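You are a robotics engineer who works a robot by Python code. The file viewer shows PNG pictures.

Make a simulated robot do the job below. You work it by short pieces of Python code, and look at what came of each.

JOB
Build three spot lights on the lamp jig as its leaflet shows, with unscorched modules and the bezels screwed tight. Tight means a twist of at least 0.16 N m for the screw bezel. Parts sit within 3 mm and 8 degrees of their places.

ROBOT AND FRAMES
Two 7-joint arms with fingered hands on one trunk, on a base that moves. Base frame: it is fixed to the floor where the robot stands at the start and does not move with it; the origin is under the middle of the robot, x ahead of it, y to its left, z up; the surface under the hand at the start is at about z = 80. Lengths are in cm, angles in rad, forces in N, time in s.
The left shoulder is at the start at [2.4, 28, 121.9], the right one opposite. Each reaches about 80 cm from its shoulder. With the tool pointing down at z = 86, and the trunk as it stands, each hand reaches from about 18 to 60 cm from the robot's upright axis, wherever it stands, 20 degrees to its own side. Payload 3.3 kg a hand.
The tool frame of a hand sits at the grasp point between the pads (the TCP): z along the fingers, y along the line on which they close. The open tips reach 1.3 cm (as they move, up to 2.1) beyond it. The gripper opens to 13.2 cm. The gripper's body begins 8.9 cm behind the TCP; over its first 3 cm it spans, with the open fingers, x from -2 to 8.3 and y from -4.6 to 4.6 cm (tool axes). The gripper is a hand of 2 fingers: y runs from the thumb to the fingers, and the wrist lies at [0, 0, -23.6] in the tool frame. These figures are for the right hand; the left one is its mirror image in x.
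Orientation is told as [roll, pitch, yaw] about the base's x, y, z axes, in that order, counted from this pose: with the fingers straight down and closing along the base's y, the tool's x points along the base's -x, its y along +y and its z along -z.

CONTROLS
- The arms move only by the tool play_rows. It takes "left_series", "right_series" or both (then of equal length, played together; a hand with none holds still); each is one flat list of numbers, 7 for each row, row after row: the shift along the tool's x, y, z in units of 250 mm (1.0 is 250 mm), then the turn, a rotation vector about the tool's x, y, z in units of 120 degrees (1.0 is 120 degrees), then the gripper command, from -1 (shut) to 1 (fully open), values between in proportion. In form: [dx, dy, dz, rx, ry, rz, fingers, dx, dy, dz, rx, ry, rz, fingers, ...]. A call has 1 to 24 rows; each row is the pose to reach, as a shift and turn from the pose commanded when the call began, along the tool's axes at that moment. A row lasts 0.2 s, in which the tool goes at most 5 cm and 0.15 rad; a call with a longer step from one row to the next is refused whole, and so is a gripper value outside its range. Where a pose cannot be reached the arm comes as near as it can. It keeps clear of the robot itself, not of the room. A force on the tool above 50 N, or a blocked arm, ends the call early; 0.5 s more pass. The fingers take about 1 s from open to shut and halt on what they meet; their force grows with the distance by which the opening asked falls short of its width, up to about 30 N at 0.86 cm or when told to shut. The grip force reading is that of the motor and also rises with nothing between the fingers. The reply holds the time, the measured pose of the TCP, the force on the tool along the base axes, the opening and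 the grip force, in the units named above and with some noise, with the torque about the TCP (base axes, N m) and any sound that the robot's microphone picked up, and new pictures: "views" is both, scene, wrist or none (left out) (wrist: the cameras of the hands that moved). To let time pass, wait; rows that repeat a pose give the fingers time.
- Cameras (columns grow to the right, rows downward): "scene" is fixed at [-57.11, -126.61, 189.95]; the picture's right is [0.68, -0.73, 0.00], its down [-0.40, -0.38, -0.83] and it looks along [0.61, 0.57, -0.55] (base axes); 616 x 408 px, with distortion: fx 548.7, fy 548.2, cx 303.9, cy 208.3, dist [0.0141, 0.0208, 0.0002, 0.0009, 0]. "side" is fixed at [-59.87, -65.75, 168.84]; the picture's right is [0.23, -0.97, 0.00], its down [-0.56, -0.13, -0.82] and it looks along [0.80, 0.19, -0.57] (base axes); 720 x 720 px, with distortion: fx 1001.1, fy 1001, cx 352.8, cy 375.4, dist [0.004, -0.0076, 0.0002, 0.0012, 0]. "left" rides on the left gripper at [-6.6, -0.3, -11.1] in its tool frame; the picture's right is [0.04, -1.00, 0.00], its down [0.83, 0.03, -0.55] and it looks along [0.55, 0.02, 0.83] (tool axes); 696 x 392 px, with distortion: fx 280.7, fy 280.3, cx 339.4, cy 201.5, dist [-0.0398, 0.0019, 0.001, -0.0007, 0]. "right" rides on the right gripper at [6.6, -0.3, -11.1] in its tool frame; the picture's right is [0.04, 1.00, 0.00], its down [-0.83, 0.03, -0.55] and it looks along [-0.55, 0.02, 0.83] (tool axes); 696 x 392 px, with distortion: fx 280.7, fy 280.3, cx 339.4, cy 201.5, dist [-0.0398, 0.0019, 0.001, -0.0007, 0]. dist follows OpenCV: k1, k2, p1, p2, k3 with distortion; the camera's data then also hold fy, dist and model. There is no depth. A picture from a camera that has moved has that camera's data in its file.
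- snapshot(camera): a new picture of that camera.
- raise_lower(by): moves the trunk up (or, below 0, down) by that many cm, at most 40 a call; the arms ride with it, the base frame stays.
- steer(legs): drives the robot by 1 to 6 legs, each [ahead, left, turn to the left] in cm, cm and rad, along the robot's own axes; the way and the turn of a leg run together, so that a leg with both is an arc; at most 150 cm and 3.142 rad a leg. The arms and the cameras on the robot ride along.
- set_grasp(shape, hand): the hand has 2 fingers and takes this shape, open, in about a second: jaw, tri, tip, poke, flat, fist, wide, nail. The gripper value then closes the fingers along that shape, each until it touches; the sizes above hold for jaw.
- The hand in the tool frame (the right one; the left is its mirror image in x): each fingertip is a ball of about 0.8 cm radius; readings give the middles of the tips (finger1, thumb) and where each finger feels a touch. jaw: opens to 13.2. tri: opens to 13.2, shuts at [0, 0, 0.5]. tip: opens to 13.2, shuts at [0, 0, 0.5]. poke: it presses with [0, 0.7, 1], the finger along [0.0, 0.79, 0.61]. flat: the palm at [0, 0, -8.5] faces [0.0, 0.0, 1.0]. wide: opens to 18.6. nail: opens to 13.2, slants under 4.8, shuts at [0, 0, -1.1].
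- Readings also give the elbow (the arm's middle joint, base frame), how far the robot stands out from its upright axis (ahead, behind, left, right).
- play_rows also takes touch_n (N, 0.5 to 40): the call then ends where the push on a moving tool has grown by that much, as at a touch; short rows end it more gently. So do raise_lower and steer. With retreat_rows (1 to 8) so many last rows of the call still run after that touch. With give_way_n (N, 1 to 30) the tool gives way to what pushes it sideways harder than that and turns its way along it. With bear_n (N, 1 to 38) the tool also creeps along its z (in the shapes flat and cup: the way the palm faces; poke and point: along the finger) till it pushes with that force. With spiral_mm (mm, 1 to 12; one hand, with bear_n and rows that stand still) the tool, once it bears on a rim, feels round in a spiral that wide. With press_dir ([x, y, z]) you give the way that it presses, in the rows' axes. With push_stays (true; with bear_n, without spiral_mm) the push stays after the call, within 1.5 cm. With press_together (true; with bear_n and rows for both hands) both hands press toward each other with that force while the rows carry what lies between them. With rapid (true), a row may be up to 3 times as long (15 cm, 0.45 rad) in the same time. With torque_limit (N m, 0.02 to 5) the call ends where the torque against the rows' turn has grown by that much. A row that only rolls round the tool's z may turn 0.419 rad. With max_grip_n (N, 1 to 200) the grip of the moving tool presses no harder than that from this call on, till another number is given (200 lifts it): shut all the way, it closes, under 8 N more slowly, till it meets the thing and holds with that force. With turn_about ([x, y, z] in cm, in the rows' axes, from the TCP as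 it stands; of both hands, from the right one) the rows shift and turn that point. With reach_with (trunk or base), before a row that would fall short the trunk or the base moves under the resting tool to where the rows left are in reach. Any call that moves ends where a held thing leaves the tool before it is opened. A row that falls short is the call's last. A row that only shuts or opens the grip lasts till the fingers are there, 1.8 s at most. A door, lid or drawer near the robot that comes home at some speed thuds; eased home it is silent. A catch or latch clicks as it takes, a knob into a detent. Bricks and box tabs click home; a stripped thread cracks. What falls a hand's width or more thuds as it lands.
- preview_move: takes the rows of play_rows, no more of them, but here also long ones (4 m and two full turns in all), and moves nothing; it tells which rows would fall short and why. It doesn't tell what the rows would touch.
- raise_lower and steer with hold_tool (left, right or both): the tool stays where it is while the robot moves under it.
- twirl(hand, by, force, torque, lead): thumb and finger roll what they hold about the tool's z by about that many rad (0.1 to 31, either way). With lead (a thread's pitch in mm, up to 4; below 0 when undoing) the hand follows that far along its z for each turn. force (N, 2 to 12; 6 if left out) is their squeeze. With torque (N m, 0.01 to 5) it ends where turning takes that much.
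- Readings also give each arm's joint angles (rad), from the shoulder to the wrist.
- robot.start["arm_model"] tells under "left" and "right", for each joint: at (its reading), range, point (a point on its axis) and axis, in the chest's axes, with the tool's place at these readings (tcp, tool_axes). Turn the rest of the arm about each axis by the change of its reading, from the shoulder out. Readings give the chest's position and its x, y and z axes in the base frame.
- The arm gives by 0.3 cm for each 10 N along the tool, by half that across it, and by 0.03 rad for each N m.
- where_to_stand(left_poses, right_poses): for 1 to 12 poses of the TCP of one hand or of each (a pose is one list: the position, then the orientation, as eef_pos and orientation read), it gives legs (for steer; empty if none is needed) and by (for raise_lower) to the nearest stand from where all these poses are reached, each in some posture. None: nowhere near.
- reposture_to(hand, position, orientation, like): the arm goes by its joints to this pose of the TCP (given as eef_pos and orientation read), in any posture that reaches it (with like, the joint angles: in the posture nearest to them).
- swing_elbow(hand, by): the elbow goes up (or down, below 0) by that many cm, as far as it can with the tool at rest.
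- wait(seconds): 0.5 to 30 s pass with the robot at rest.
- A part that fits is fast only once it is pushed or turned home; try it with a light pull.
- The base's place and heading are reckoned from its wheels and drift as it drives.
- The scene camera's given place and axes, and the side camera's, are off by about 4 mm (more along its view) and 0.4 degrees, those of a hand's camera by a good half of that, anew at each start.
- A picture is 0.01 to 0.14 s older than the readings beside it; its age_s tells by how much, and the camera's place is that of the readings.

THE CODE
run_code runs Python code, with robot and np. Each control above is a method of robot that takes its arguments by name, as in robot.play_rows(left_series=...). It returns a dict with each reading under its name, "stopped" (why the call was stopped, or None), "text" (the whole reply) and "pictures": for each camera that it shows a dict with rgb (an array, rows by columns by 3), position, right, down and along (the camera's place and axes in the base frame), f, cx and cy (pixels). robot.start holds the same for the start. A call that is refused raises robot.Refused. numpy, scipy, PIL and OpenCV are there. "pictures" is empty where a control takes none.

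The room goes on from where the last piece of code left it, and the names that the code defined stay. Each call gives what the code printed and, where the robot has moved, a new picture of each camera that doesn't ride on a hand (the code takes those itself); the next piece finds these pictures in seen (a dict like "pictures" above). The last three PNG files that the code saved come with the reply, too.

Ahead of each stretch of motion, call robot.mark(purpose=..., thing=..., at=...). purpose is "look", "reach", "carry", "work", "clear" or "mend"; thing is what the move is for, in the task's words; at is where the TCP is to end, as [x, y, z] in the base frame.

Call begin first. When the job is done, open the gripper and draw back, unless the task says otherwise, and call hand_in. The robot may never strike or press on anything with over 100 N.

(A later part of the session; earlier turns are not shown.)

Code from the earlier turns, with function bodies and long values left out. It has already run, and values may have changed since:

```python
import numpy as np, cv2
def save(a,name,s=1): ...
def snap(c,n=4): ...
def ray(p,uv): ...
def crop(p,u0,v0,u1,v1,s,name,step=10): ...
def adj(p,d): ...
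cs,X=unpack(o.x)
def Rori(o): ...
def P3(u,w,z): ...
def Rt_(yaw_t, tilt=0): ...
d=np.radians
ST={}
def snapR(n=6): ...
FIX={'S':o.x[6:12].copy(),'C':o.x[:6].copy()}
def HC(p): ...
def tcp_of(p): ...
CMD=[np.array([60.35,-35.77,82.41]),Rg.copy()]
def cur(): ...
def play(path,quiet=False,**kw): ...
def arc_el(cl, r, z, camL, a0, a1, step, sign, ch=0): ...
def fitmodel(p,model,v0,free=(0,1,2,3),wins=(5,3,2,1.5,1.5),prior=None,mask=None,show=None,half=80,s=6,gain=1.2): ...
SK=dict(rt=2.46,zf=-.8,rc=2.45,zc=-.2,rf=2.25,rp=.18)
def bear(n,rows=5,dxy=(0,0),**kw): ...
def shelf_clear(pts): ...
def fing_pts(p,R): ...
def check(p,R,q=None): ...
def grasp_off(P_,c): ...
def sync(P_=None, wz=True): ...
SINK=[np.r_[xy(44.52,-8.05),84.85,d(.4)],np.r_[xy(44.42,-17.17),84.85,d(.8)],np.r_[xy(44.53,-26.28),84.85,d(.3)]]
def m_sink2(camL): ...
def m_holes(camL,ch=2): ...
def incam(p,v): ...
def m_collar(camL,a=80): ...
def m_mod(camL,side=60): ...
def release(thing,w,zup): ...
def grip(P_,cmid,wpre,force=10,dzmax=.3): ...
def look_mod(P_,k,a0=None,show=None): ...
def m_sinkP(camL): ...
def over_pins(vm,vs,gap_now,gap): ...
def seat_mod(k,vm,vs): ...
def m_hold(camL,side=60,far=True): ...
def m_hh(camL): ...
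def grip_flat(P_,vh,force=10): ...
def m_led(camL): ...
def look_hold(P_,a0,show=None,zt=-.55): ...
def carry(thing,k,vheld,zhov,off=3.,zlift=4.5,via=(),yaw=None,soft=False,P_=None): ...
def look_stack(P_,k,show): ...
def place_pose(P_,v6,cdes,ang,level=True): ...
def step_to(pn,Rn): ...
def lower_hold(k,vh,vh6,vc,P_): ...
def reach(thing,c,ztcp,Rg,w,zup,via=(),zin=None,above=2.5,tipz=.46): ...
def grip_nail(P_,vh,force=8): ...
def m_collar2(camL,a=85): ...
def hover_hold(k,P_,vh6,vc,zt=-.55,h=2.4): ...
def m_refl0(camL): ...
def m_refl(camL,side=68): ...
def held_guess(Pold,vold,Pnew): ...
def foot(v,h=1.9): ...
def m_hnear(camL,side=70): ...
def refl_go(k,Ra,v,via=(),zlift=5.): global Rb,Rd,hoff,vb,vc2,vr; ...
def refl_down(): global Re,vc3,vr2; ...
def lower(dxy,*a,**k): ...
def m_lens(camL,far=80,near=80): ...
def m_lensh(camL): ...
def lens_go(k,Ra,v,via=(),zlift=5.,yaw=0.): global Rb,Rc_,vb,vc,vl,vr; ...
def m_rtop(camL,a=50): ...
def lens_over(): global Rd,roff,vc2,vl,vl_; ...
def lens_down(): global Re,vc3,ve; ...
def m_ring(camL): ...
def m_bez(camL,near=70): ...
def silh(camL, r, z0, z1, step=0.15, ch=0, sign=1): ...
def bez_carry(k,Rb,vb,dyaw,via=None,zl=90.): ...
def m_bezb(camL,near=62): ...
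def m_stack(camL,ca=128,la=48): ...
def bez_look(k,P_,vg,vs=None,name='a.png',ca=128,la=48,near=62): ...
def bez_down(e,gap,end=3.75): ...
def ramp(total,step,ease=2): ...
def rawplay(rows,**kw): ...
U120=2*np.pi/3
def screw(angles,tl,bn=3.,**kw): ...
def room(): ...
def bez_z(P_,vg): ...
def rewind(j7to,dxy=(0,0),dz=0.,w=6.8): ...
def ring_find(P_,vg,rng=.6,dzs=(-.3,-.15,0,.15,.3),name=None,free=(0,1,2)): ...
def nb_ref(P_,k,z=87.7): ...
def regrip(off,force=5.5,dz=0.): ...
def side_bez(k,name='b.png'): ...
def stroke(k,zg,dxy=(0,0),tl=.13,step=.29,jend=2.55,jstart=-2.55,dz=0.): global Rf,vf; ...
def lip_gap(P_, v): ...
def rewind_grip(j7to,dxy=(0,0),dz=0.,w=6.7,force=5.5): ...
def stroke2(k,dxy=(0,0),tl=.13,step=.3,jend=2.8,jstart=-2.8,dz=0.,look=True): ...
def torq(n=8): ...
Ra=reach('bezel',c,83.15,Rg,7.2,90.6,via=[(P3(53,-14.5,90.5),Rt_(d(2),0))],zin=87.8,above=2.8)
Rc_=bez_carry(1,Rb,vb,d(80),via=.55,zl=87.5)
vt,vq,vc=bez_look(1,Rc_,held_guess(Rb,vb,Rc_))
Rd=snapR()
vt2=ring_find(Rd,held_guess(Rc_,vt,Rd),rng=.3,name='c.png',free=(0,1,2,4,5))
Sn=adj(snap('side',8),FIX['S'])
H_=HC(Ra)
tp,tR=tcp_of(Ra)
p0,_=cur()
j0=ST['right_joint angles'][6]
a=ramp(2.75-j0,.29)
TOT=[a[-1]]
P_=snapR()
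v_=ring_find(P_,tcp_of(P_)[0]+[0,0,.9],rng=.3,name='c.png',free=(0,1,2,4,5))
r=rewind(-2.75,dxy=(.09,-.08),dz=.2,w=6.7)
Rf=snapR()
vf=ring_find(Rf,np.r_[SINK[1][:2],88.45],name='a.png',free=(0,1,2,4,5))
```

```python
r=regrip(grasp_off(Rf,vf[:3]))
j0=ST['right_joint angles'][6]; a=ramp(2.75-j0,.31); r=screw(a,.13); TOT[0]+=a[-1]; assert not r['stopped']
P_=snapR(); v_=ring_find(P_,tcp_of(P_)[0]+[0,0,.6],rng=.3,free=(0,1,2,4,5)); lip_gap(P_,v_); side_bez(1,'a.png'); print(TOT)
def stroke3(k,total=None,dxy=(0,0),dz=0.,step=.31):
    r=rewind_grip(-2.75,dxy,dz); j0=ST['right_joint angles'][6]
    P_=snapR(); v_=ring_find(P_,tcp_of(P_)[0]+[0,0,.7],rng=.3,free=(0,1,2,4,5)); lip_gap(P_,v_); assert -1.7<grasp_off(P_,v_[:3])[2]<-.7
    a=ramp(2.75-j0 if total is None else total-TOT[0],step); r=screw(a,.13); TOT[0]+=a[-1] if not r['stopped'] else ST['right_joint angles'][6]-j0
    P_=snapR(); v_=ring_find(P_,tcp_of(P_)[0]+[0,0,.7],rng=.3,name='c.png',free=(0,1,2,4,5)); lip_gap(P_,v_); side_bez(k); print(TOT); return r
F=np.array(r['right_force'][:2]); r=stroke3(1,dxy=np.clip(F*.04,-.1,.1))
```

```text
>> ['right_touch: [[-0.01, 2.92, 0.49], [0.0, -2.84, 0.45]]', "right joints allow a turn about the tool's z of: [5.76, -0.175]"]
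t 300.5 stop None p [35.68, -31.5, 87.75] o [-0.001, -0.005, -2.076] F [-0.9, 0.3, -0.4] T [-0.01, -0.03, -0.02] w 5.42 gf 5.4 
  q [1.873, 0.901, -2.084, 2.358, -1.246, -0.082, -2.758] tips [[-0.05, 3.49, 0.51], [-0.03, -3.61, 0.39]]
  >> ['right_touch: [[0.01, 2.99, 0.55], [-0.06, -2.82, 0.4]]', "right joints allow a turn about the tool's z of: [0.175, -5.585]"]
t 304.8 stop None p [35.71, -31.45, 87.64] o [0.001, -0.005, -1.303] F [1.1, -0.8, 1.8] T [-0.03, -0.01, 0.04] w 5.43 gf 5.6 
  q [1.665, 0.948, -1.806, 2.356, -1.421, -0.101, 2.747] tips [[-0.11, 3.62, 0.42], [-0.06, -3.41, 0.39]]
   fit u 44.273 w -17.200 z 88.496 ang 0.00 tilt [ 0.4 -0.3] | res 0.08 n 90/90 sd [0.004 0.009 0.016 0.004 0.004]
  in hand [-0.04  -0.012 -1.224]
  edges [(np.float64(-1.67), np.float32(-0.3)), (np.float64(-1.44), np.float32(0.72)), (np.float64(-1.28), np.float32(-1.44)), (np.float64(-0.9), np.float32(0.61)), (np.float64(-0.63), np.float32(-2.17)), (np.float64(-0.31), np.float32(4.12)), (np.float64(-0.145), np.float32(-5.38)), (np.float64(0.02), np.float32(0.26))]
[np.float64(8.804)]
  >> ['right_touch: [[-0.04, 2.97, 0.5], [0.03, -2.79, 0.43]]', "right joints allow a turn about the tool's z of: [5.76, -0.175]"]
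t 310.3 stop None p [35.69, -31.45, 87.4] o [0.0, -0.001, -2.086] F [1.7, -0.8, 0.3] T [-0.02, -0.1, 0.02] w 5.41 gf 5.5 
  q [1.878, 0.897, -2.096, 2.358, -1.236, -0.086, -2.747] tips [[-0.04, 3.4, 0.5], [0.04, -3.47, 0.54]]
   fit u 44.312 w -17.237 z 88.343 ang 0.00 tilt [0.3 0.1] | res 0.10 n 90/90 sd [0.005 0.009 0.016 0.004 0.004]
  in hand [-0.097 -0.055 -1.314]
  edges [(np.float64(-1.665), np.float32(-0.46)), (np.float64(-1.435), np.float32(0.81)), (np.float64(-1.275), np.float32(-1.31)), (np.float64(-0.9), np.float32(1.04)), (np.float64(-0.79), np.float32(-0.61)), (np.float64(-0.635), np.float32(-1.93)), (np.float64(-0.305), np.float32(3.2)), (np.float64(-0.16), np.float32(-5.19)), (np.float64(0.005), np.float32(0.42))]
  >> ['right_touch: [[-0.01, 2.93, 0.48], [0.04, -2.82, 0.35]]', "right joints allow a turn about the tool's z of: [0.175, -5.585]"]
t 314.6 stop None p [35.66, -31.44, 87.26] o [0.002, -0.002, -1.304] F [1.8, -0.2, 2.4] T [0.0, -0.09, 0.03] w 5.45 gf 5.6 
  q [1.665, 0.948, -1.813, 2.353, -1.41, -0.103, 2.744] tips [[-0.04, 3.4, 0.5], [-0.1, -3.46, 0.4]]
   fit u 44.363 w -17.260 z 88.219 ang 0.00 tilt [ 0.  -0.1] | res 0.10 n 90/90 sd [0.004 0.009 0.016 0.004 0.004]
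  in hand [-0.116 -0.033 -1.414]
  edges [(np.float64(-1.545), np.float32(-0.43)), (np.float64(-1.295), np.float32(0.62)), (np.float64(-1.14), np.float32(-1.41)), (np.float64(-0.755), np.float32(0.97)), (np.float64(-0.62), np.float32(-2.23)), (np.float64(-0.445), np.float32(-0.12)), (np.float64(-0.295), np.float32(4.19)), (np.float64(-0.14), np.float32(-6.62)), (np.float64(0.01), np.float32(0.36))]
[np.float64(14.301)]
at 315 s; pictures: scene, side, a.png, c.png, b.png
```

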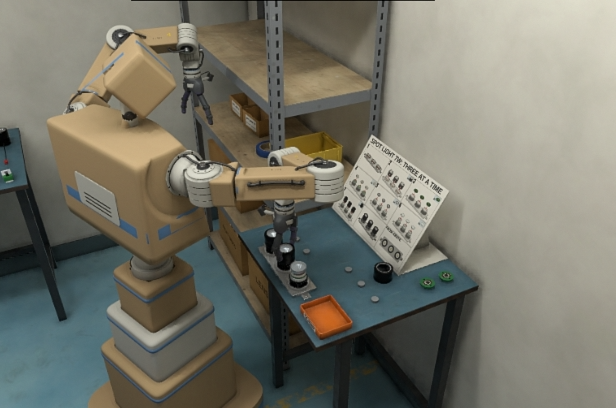

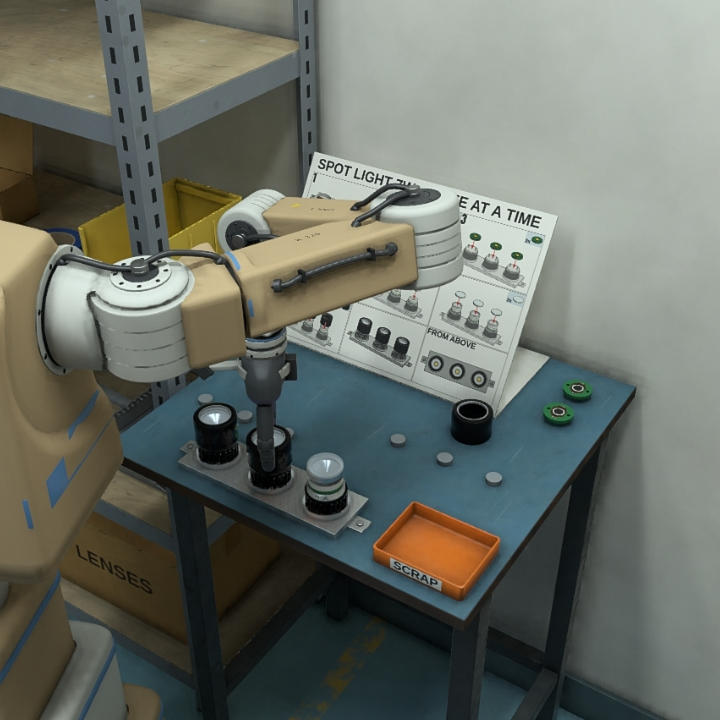

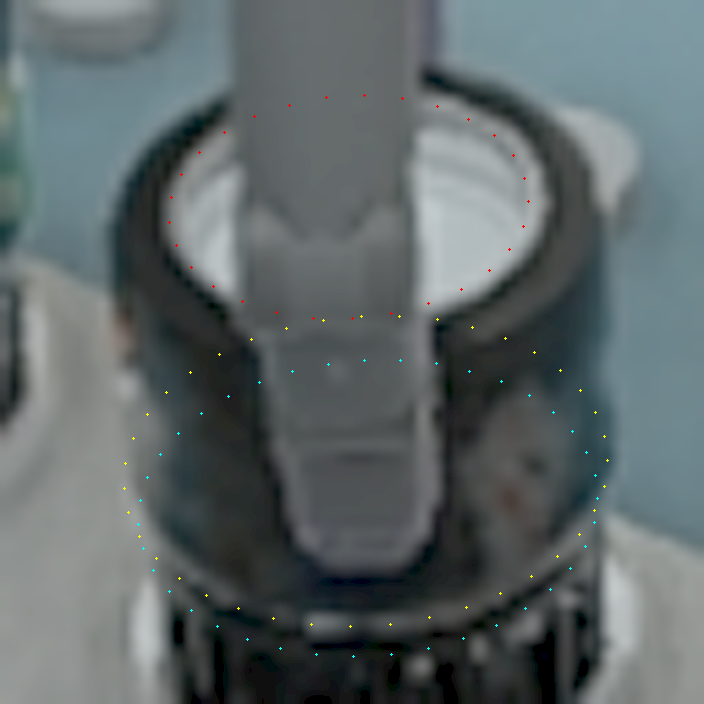

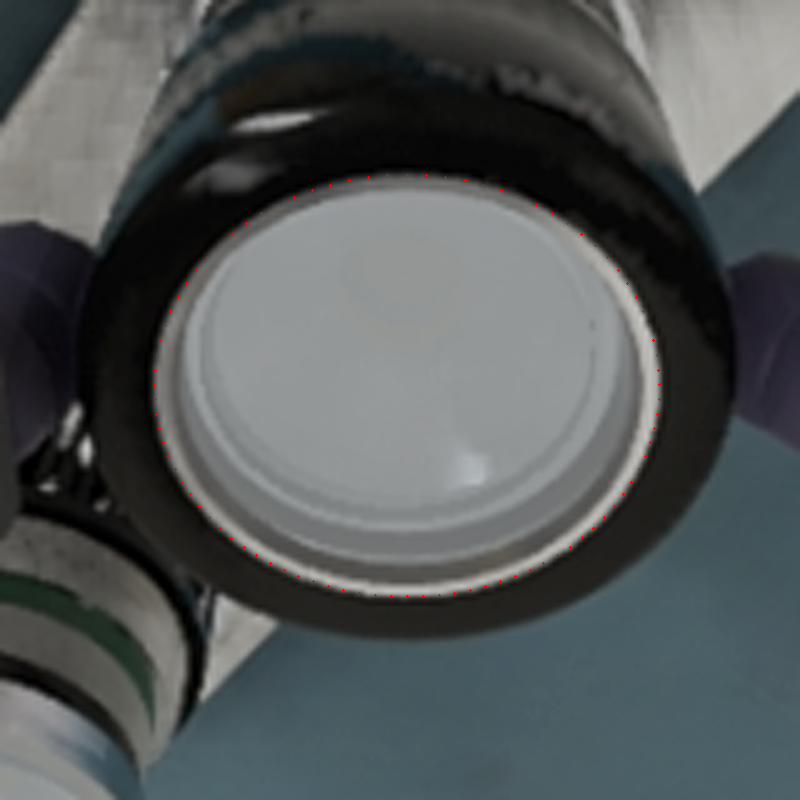

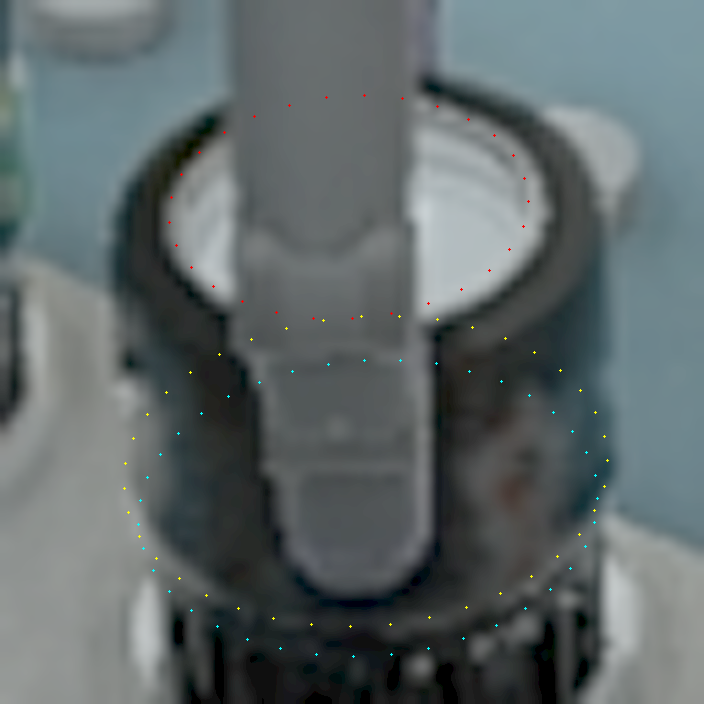

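```python
def last_stroke(k,dxy=(0,0),dz=0.,fast_to=18.35):
    r=rewind_grip(-2.75,dxy,dz); j0=ST['right_joint angles'][6]
    P_=snapR(); v_=ring_find(P_,tcp_of(P_)[0]+[0,0,.8],rng=.3,free=(0,1,2,4,5)); assert -1.8<grasp_off(P_,v_[:3])[2]<-.7
    a=ramp(fast_to-TOT[0],.32); a=np.r_[a,a[-1]+.07*np.arange(1,25-len(a))]; a=a[a<2.8-j0]; print(a.round(2))
    r=screw(a,.13); TOT[0]+=a[-1] if not r['stopped'] else ST['right_joint angles'][6]-j0; print('total',TOT)
    P_=snapR(); v_=ring_find(P_,tcp_of(P_)[0]+[0,0,.9],rng=.3,name='c.png',free=(0,1,2,4,5)); lip_gap(P_,v_); side_bez(k); return r
r=last_stroke(1,dxy=(.1,-.03),dz=.15)
```

```text
>> ['right_touch: [[0.03, 2.91, 0.48], [0.05, -2.9, 0.5]]', "right joints allow a turn about the tool's z of: [5.76, -0.175]"]
t 320.0 stop None p [35.86, -31.63, 87.3] o [-0.003, -0.002, -2.086] F [-0.8, 0.6, 0.7] T [0.01, 0.04, -0.03] w 5.38 gf 6.0 
  q [1.861, 0.901, -2.094, 2.342, -1.232, -0.094, -2.765] tips [[-0.04, 3.4, 0.5], [-0.02, -3.51, 0.48]]
   fit u 44.350 w -17.371 z 88.264 ang 0.00 tilt [0.4 0.5] | res 0.08 n 90/90 sd [0.005 0.009 0.016 0.004 0.004]
  in hand [-0.107 -0.092 -1.321]
[0.16 0.47 0.78 1.09 1.4  1.71 2.02 2.34 2.65 2.96 3.27 3.58 3.89 4.05
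 4.12 4.19 4.26 4.33 4.4  4.47 4.54 4.61 4.68 4.75]
  >> ['right_touch: [[0.08, 3.02, 0.52], [0.06, -2.86, 0.51]]', "right joints allow a turn about the tool's z of: [1.396, -4.538]", 'stopped in row 19 (right hand): the torque grew by the amount asked; the commanded pose is now the measured one']
t 324.5 stop stopped in row 19 (right hand): the torque grew by the amount asked; the commanded pose is now the measured one p [35.92, -31.61, 87.22] o [0.002, 0.001, -0.151] F [1.3, 0.8, 0.3] T [0.01, 0.0, 0.04] w 5.33 gf 5.7 
  q [1.686, 0.946, -1.857, 2.337, -1.379, -0.108, 1.574] tips [[-0.04, 3.4, 0.5], [-0.02, -3.51, 0.48]]
total [np.float64(18.64)]
   fit u 44.599 w -17.219 z 87.976 ang 0.00 tilt [0. 0.] | res 0.09 n 90/90 sd [0.01  0.003 0.016 0.004 0.004]
  in hand [-0.111 -0.022 -1.323]
  edges [(np.float64(-1.67), np.float32(-1.12)), (np.float64(-1.505), np.float32(0.25)), (np.float64(-1.37), np.float32(0.35)), (np.float64(-1.155), np.float32(-1.22)), (np.float64(-0.775), np.float32(0.64)), (np.float64(-0.625), np.float32(-1.93)), (np.float64(-0.3), np.float32(2.92)), (np.float64(-0.145), np.float32(-5.39)), (np.float64(0.015), np.float32(0.3))]
at 325 s; pictures: scene, side, c.png, b.png
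```

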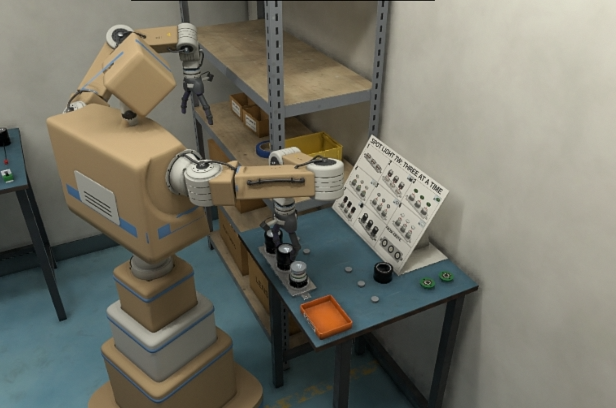

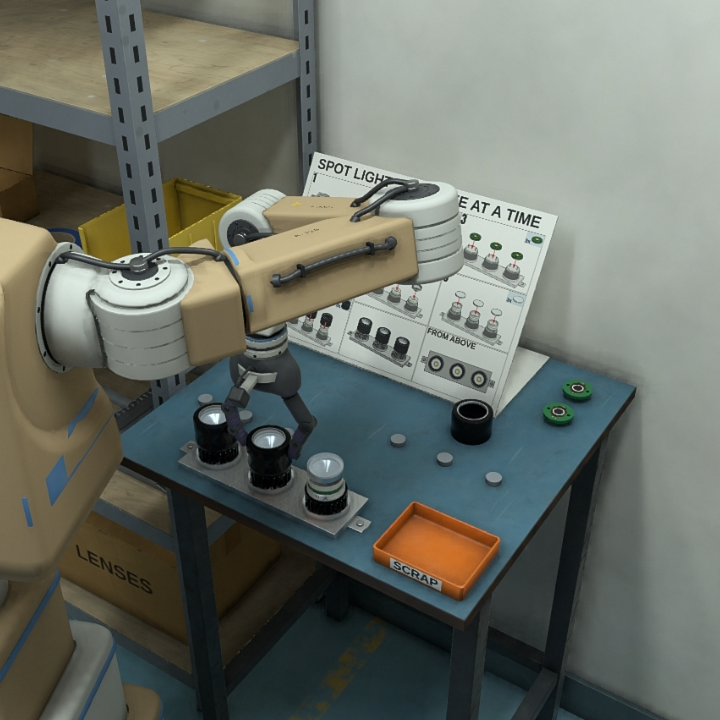

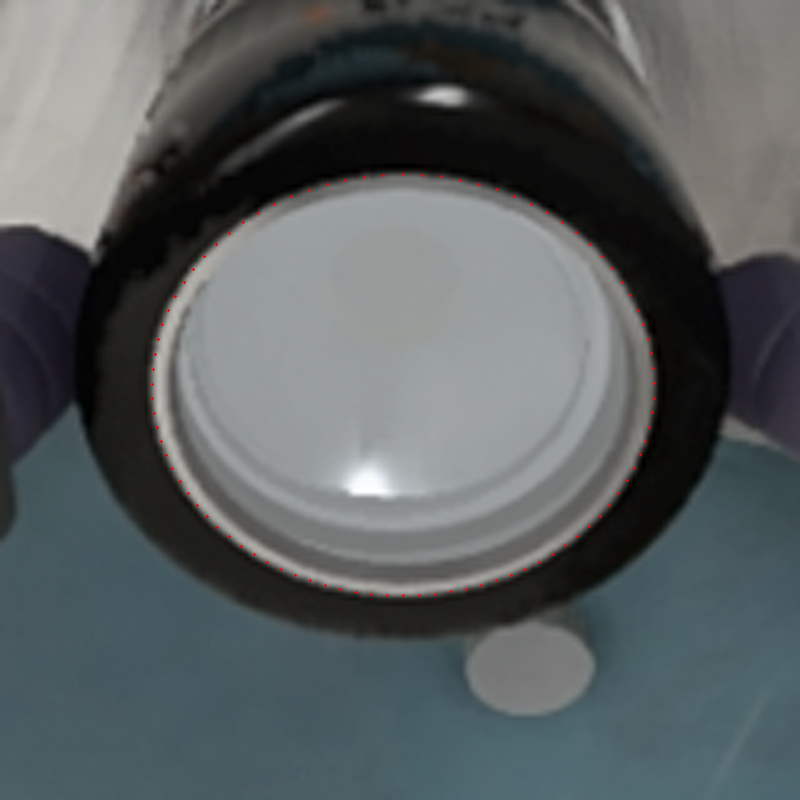

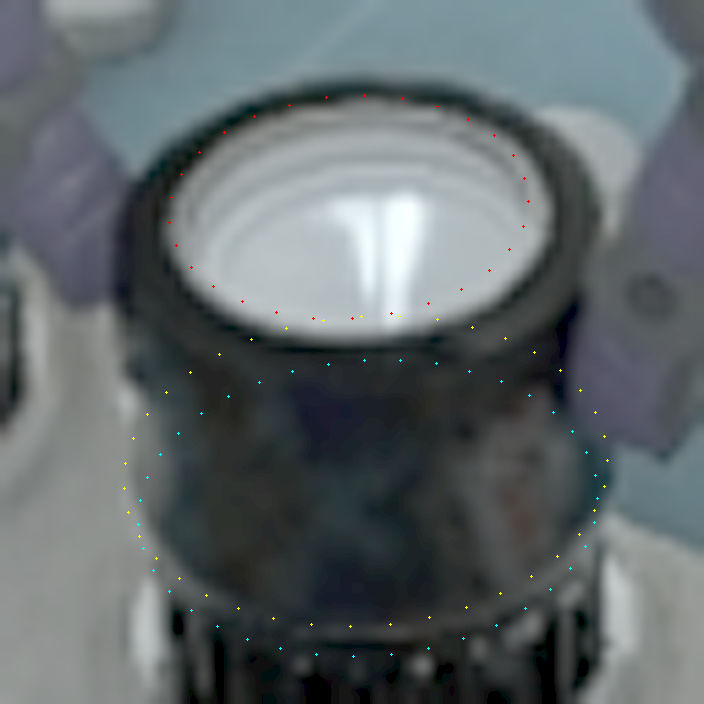

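```python
def tighten():
    y0=ST['right_orientation'][2]; t0=ST['right_torque'][2]
    r=rawplay([[0,0,0,0,0,a/U120,-1] for a in .016*np.arange(1,25)],torque_limit=round(float(np.clip(.25-t0,.15,.27)),2),max_grip_n=11)
    print('turned',y0-r['right_orientation'][2]); return r
r=tighten()
```

```text
>> ['right_touch: [[-0.1, 2.93, 0.52], [0.08, -2.89, 0.34]]', "right joints allow a turn about the tool's z of: [1.222, -4.712]", 'stopped in row 12 (right hand): the torque grew by the amount asked; the commanded pose is now the measured one']
t 329.4 stop stopped in row 12 (right hand): the torque grew by the amount asked; the commanded pose is now the measured one p [35.91, -31.6, 87.17] o [0.002, 0.003, -0.316] F [0.8, 1.0, 1.0] T [0.03, 0.03, 0.23] w 5.27 gf 11.2 
  q [1.827, 0.913, -2.059, 2.339, -1.251, -0.103, 1.738] tips [[-0.04, 3.4, 0.5], [-0.06, -3.49, 0.36]]
turned 0.165
at 329 s; pictures: scene, side
```

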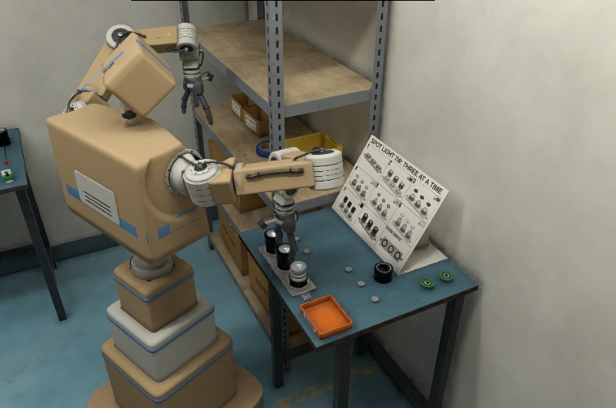

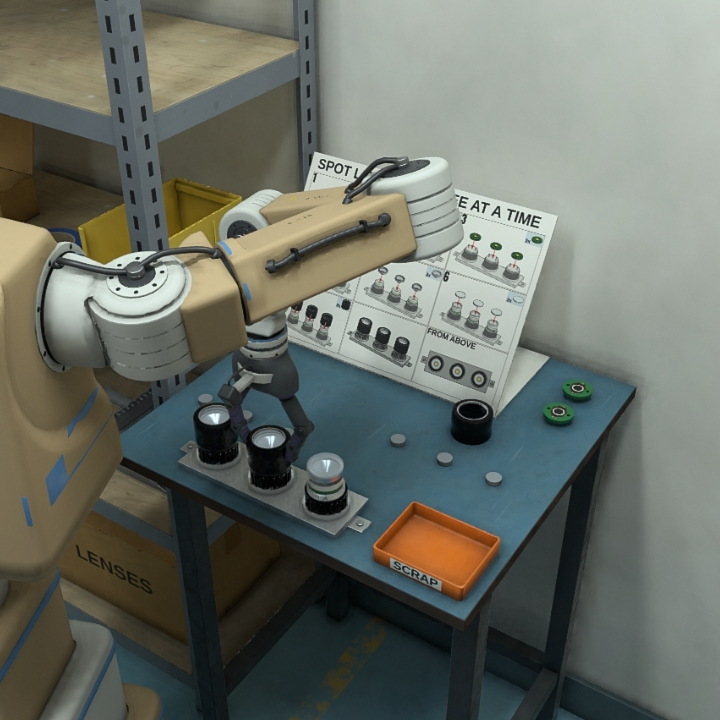

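```python
BDONE=[0,1]
release('bezel',6.7,90.6); CMD[1]=Rori(ST['right_orientation'])
Rg=Rt_(d(45),0); c=X['b3']
Ra=reach('bezel',c,83.15,Rg,7.2,90.6,via=[(P3(53,-23,90.4),Rt_(d(18),0))],zin=87.5,above=2.8)
v=ring_find(Ra,c,name='c.png'); assert np.linalg.norm(v[:2]-c[:2])<.5
Sn=adj(snap('side',8),FIX['S']); crop(Sn,175,385,365,525,6,'b.png',0)
Rb=grip(Ra,v[:3]-[0,0,1.25],6.6,force=8); assert 5.1<ST['right_grip_width']<5.6
vb=ring_find(Rb,v,rng=.3)
Rc_=bez_carry(2,Rb,vb,d(72),via=.55,zl=87.)
vt,vq,vc=bez_look(2,Rc_,held_guess(Rb,vb,Rc_))
```

```text
>> ['right_mean force: [0.73, 0.49, 0.52]']
t 330.4 stop None p [35.89, -31.63, 87.2] o [0.0, 0.003, -0.321] F [-0.7, 0.4, 0.3] T [0.06, 0.03, 0.02] w 6.69 gf 0.0 
  q [1.827, 0.913, -2.058, 2.339, -1.253, -0.101, 1.745] tips [[0.07, 4.25, 0.48], [0.03, -4.25, 0.45]]
  off [-0.02 -0.03  0.03] [-0.002  0.    -0.005]
t 334.1 stop None p [53.34, -55.49, 83.03] o [0.001, -0.004, 0.435] F [0.6, -0.3, 0.1] T [-0.01, 0.03, 0.03] w 7.06 gf 0.1 
  q [1.618, 0.766, -2.276, 0.7, -1.091, 0.52, -0.326] tips [[0.01, 4.28, 0.55], [-0.01, -4.39, 0.39]]
  off [ 0.02  0.2  -0.12] [ 0.001 -0.004  0.   ]
clear 34.3
   fit u 69.262 w -33.969 z 84.056 ang 0.00 tilt [0. 0.] | res 0.09 n 90/90 sd [0.006 0.004 0.01 ]
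  in hand [ 0.025 -0.229 -1.308]
grasp offset (tool) [ 0.03 -0.23 -0.06]
  >> ['right_touch: [[0.14, 2.84, 0.57], [0.01, -2.94, 0.49]]']
t 335.4 stop None p [53.3, -55.76, 83.18] o [0.001, -0.004, 0.435] F [0.2, -0.3, 0.1] T [0.0, 0.0, 0.02] w 5.43 gf 8.2 
  q [1.616, 0.763, -2.283, 0.688, -1.087, 0.531, -0.332] tips [[0.03, 3.58, 0.52], [-0.05, -3.57, 0.47]]
  off [-0.09  0.15 -0.03] [ 0.001 -0.004  0.   ]
   fit u 69.235 w -33.934 z 83.950 ang 0.00 tilt [0. 0.] | res 0.10 n 90/90 sd [0.006 0.004 0.01 ]
  in hand [-0.115 -0.115 -1.288]
rows 16 clear of other stacks 3.6
  >> ['right_touch: [[0.1, 2.9, 0.43], [0.13, -3.04, 0.44]]']
t 339.8 stop None p [32.55, -40.24, 91.47] o [0.001, 0.0, 1.685] F [-0.4, 0.4, -0.7] T [0.05, 0.01, 0.0] w 5.38 gf 7.7 
  q [2.126, 1.318, -2.15, 2.436, -1.435, 0.035, -0.555] tips [[0.03, 3.58, 0.52], [-0.05, -3.57, 0.47]]
  off [-0.04 -0.18 -0.  ] [ 0.001  0.    -0.007]
   fit u 44.520 w -26.378 z 92.144 ang 71.74 tilt [-0.1 -0.2] | res 0.10 n 90/90 sd [0.003 0.007 0.01 ]
   fit u 44.502 w -26.358 z 92.144 ang 0.00 tilt [0. 0.] | res 0.26 n 26/42 sd [0.01  0.005]
   fit u 44.459 w -25.936 z 84.820 ang 0.00 tilt [0. 0.] | res 0.36 n 48/91 sd [0.01  0.009 0.027]
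top - sink [-0.095 -0.437  7.324] bottom - sink [-0.104 -0.412] in hand [-0.068 -0.11  -1.266]
at 340 s; pictures: scene, side, c.png, b.png, a.png
```

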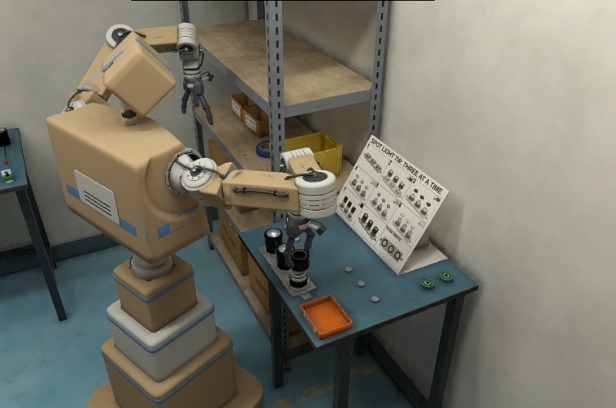

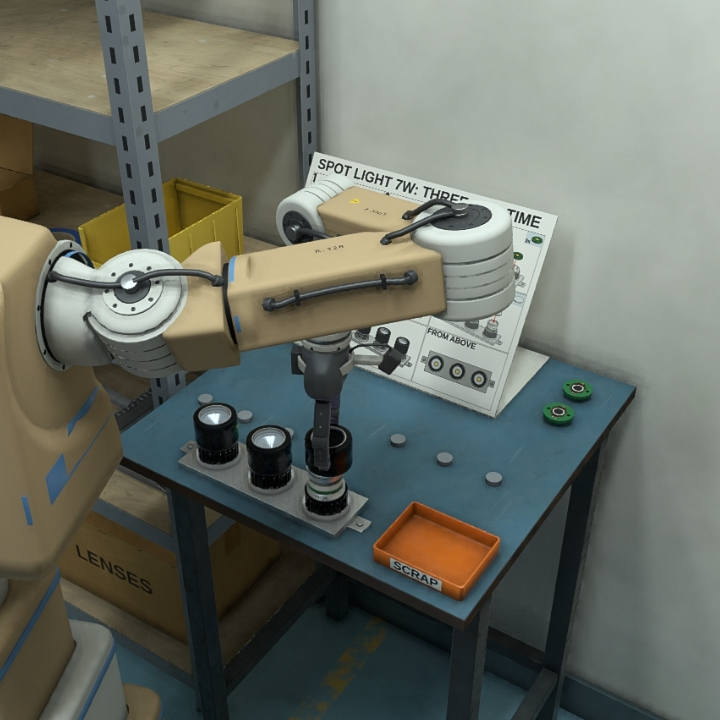

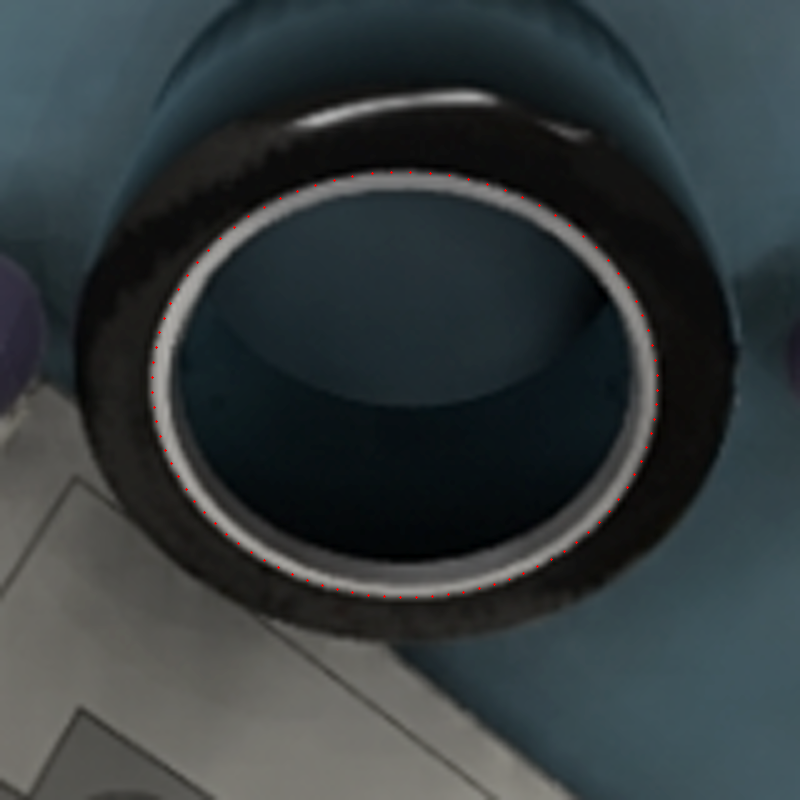

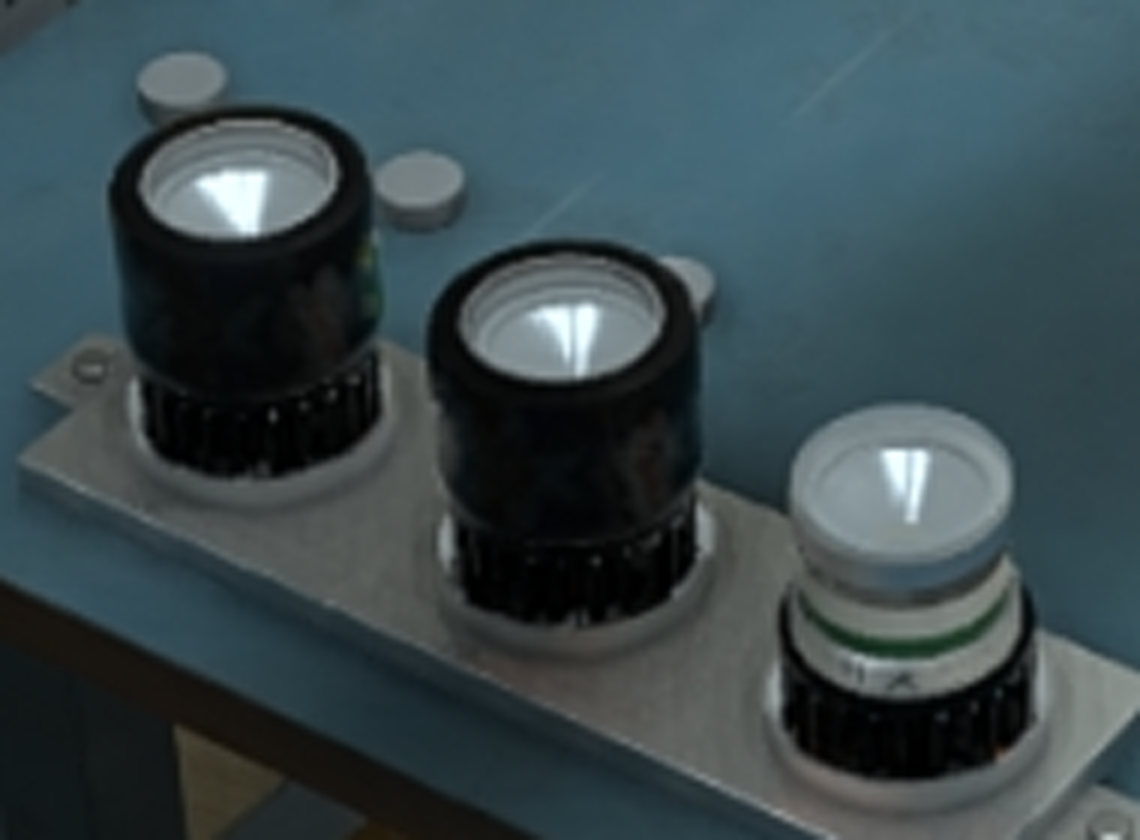

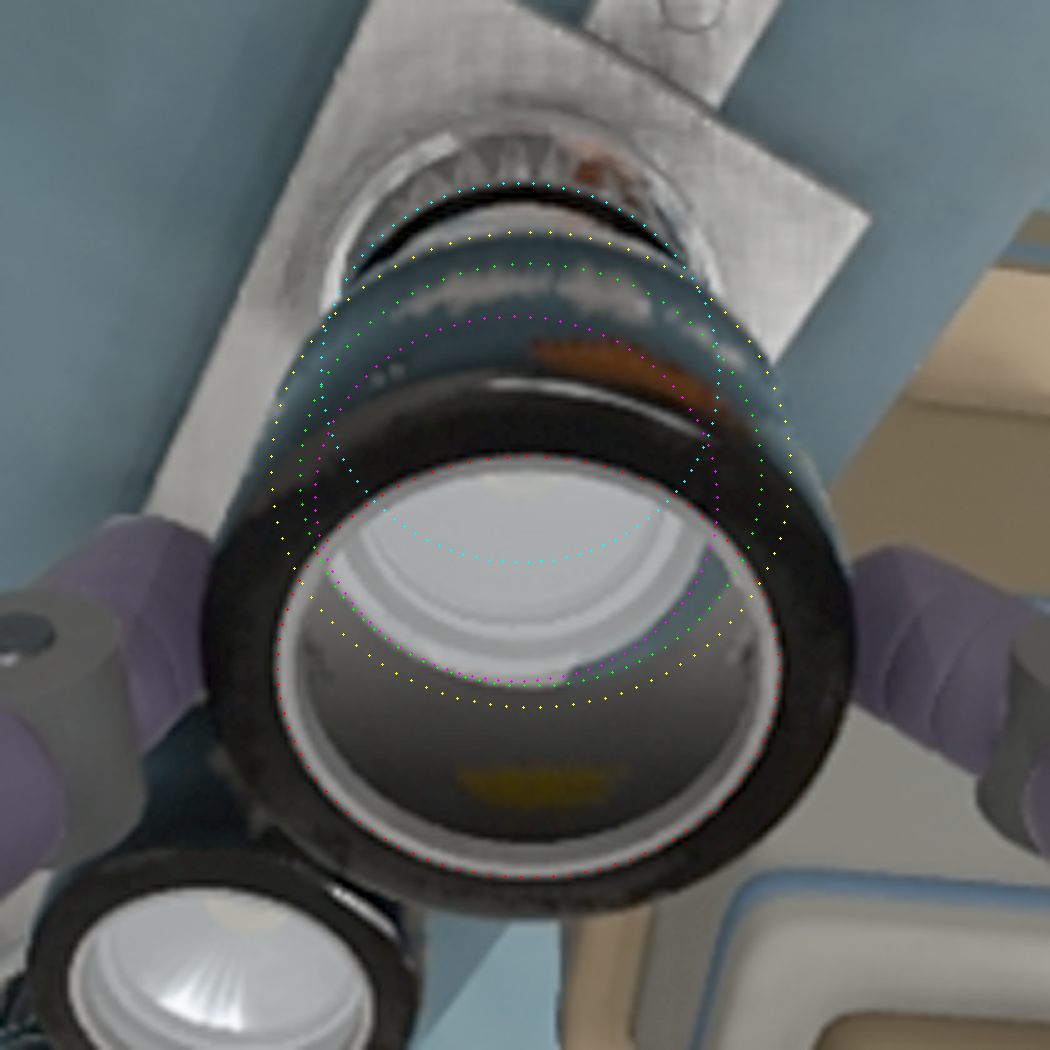

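```python
H_=HC(Rc_); sh=[]
def m_st2(cl): return arc_el((0,0),2.745,SK['zf'],cl,138,222,3,1)+arc_el((0,0),2.42,SK['zf'],cl,148,212,3,-1)+arc_el((0,0),1.95,2.66,cl,-55,55,3,-1)
for z in (84.6,84.7): vA=fitmodel(H_,m_st2,np.r_[vc[:2],z,0],free=(0,1,2),wins=(2.5,2,1.5),prior={2:.15},show=sh,s=6,half=75)
vB=fitmodel(H_,lambda cl:m_collar(cl,138),np.r_[vc[:2],vA[2],0],free=(0,1),wins=(2.5,2,1.5))
print((vq-vA)[:3].round(3),(vt-vA)[:3].round(3),(vq-vB)[:2].round(3))
save(sh[-1],'a.png')
Sn=adj(snap('side',12),FIX['S']); crop(Sn,285,405,365,525,8,'b.png',0)
```

```text
fit u 44.419 w -25.928 z 84.732 ang 0.00 tilt [0. 0.] | res 0.11 n 73/88 sd [0.008 0.009 0.019]
   fit u 44.419 w -25.930 z 84.736 ang 0.00 tilt [0. 0.] | res 0.11 n 74/88 sd [0.008 0.009 0.019]
   fit u 44.407 w -25.921 z 84.736 ang 0.00 tilt [0. 0.] | res 0.15 n 22/22 sd [0.016 0.007]
[-0.07  -0.431  7.409] [-0.06  -0.456  7.409] [-0.061 -0.444]
at 340 s; pictures: a.png, b.png
```

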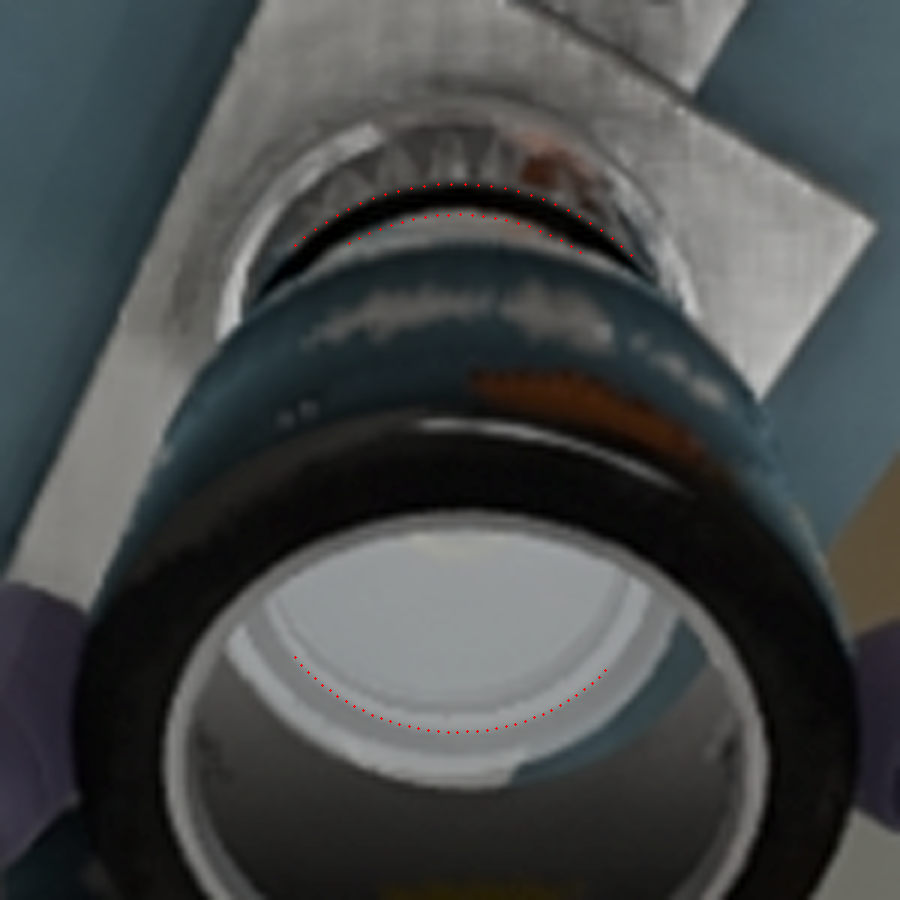

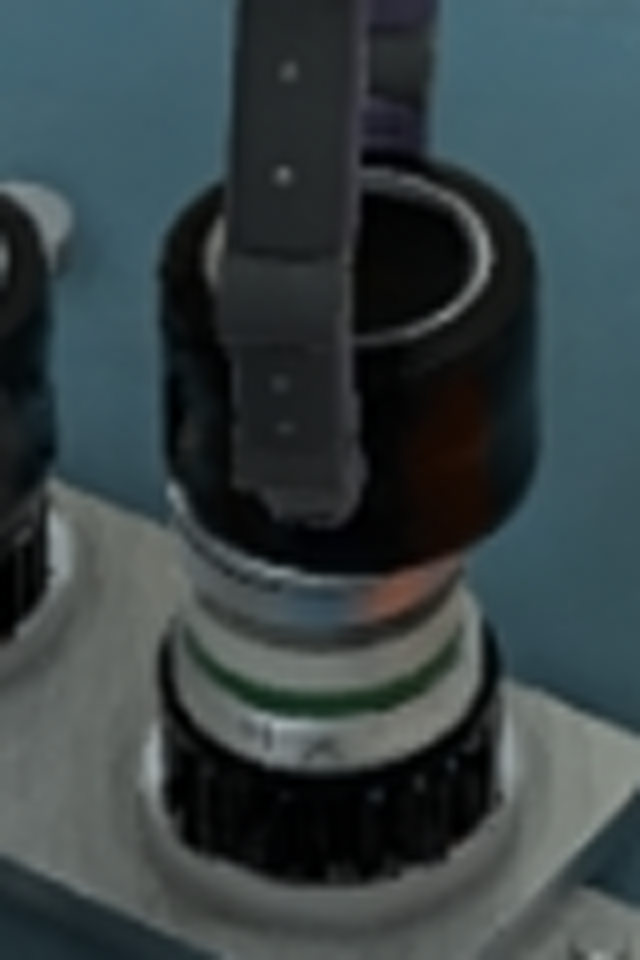

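```python
e=(vq-vA)[:2]; p0,R0_=cur(); dl=np.r_[-e,0]
r=play([(p0+dl*.5,R0_,-1),(p0+dl,R0_,-1)])
Rc2=snapR(); H_=HC(Rc2)
vt,vq,vc=bez_look(2,Rc2,held_guess(Rc_,vt,Rc2),vs=vA); Rc_=Rc2
vA=fitmodel(H_,m_st2,np.r_[vc[:3],0],free=(0,1,2),wins=(2.5,2,1.5),prior={2:.15}); print((vq-vA)[:3].round(3),(vt-vA)[:3].round(3))
```

```text
>> ['right_touch: [[0.16, 2.86, 0.54], [0.12, -3.04, 0.44]]']
t 340.6 stop None p [32.62, -39.81, 91.47] o [-0.001, 0.002, 1.689] F [0.1, 0.1, 0.0] T [0.01, -0.03, -0.01] w 5.38 gf 8.8 
  q [2.121, 1.3, -2.147, 2.445, -1.426, 0.035, -0.531] tips [[0.03, 3.58, 0.52], [-0.05, -3.57, 0.47]]
  off [-0.04 -0.18 -0.  ] [-0.001  0.002 -0.003]
   fit u 44.340 w -26.030 z 92.294 ang 71.85 tilt [-0.2 -0.2] | res 0.10 n 90/90 sd [0.003 0.007 0.01 ]
   fit u 44.306 w -26.020 z 92.294 ang 0.00 tilt [0. 0.] | res 0.19 n 27/42 sd [0.009 0.005]
   fit u 44.359 w -26.005 z 84.756 ang 0.00 tilt [0. 0.] | res 0.20 n 68/91 sd [0.009 0.008 0.019]
top - sink [-0.026 -0.017  7.538] bottom - sink [-0.055  0.004] in hand [-0.067 -0.11  -1.267]
   fit u 44.334 w -26.039 z 84.868 ang 0.00 tilt [0. 0.] | res 0.19 n 80/88 sd [0.008 0.009 0.02 ]
[-0.019  0.027  7.426] [9.000e-03 7.000e-03 7.426e+00]
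at 341 s; pictures: scene, side, a.png
```

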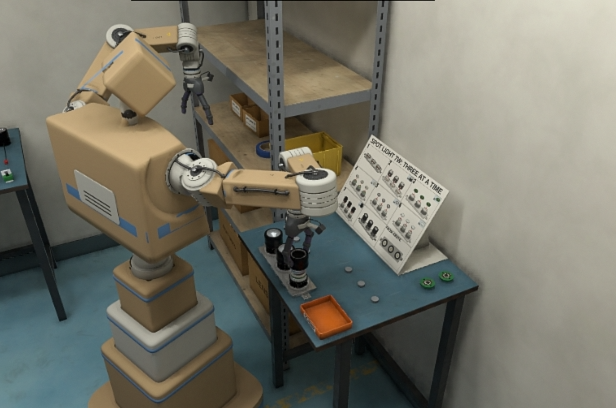

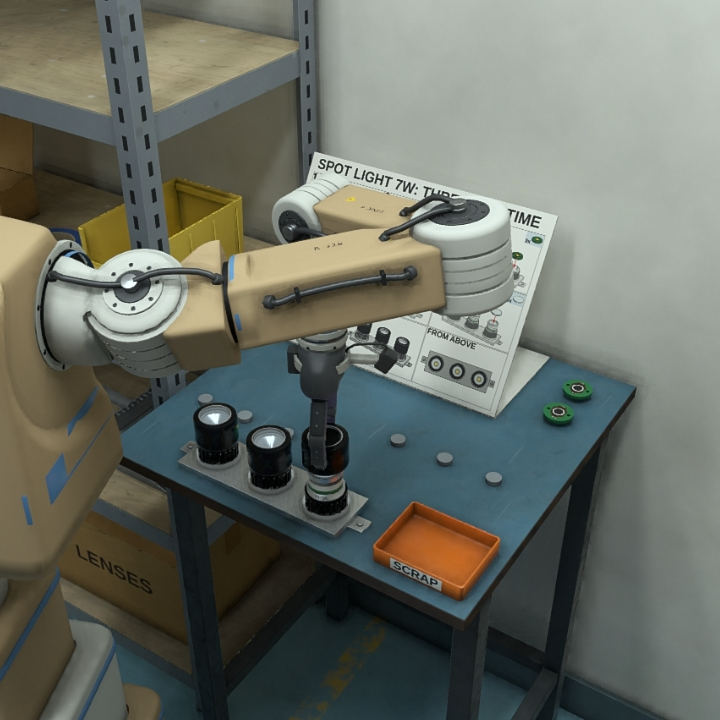

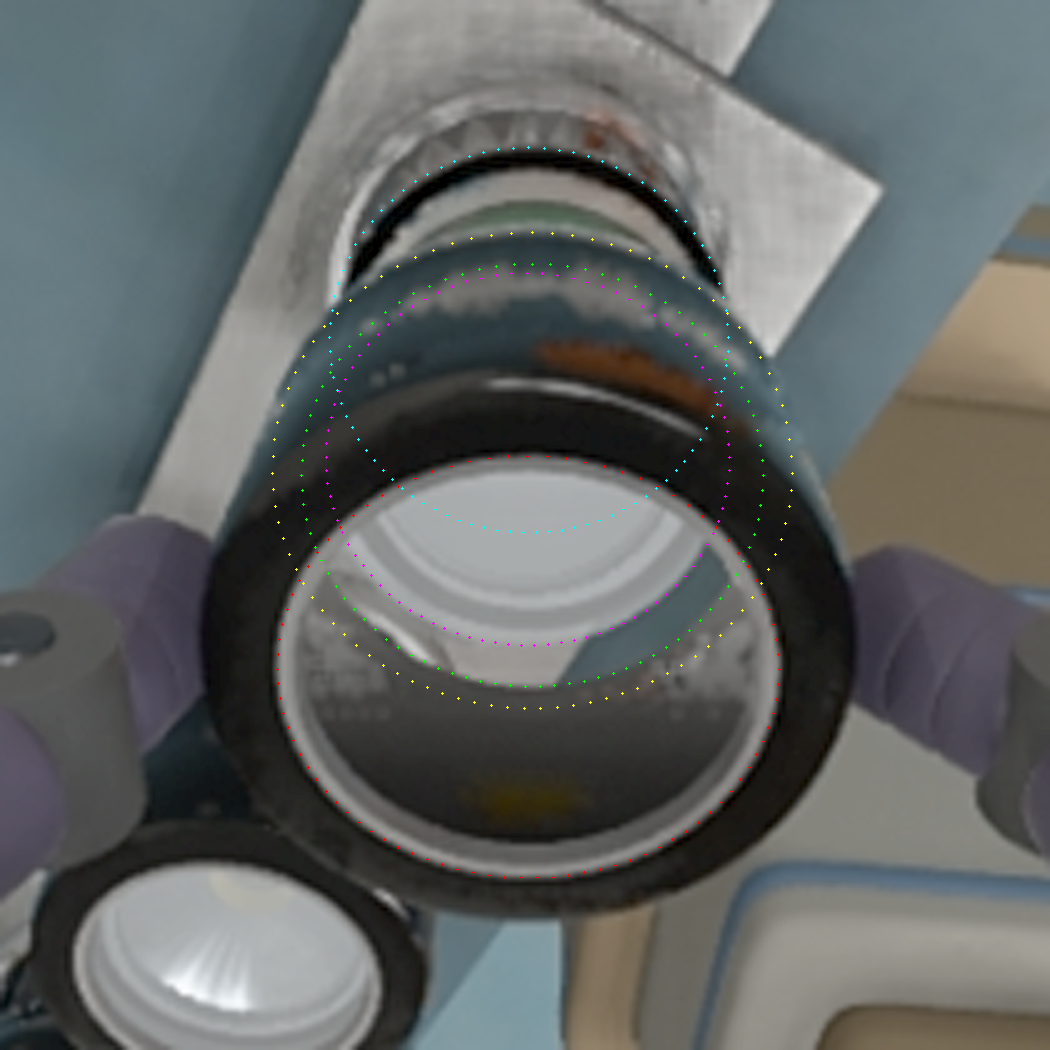

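```python
r=bez_down(np.array([-.03,.01]),.47)
Rd=snapR(); vt2=ring_find(Rd,held_guess(Rc_,vt,Rd),rng=.3,name='c.png',free=(0,1,2,4,5)); lip_gap(Rd,vt2); print('top over sink',vt2[2]-vc[2])
Sn=adj(snap('side',8),FIX['S']); crop(Sn,175,385,365,525,6,'b.png',0)
```

```text
>> ['right_touch: [[0.13, 2.95, 0.46], [0.14, -3.04, 0.5]]', "stopped in row 19 (right hand): the force on the tool changed by as much as was asked; the commanded pose now lies on the row's line, as far along as the tool got"]
t 344.9 stop stopped in row 19 (right hand): the force on the tool changed by as much as was asked; the commanded pose now lies on the row's line, as far along as the tool got p [32.72, -39.79, 87.65] o [-0.001, 0.002, 1.689] F [-0.3, -0.1, -0.3] T [0.04, 0.0, -0.02] w 5.39 gf 8.4 
  q [1.972, 1.279, -2.189, 2.384, -1.318, -0.112, -0.581] tips [[0.03, 3.58, 0.52], [-0.05, -3.57, 0.47]]
  off [0. 0. 0.] [ 0. -0.  0.]
   fit u 44.386 w -25.882 z 88.599 ang 0.00 tilt [-0.1  0.3] | res 0.09 n 90/90 sd [0.003 0.009 0.016 0.004 0.004]
  in hand [-0.047 -0.096 -1.286]
  edges [(np.float64(-1.67), np.float32(-0.75)), (np.float64(-1.275), np.float32(0.26)), (np.float64(-0.885), np.float32(-3.03)), (np.float64(-0.65), np.float32(3.03)), (np.float64(-0.51), np.float32(-0.34)), (np.float64(-0.295), np.float32(1.07)), (np.float64(-0.145), np.float32(-3.49)), (np.float64(0.025), np.float32(0.3))]
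top over sink 3.842545963212558
at 345 s; pictures: scene, side, c.png, b.png
```

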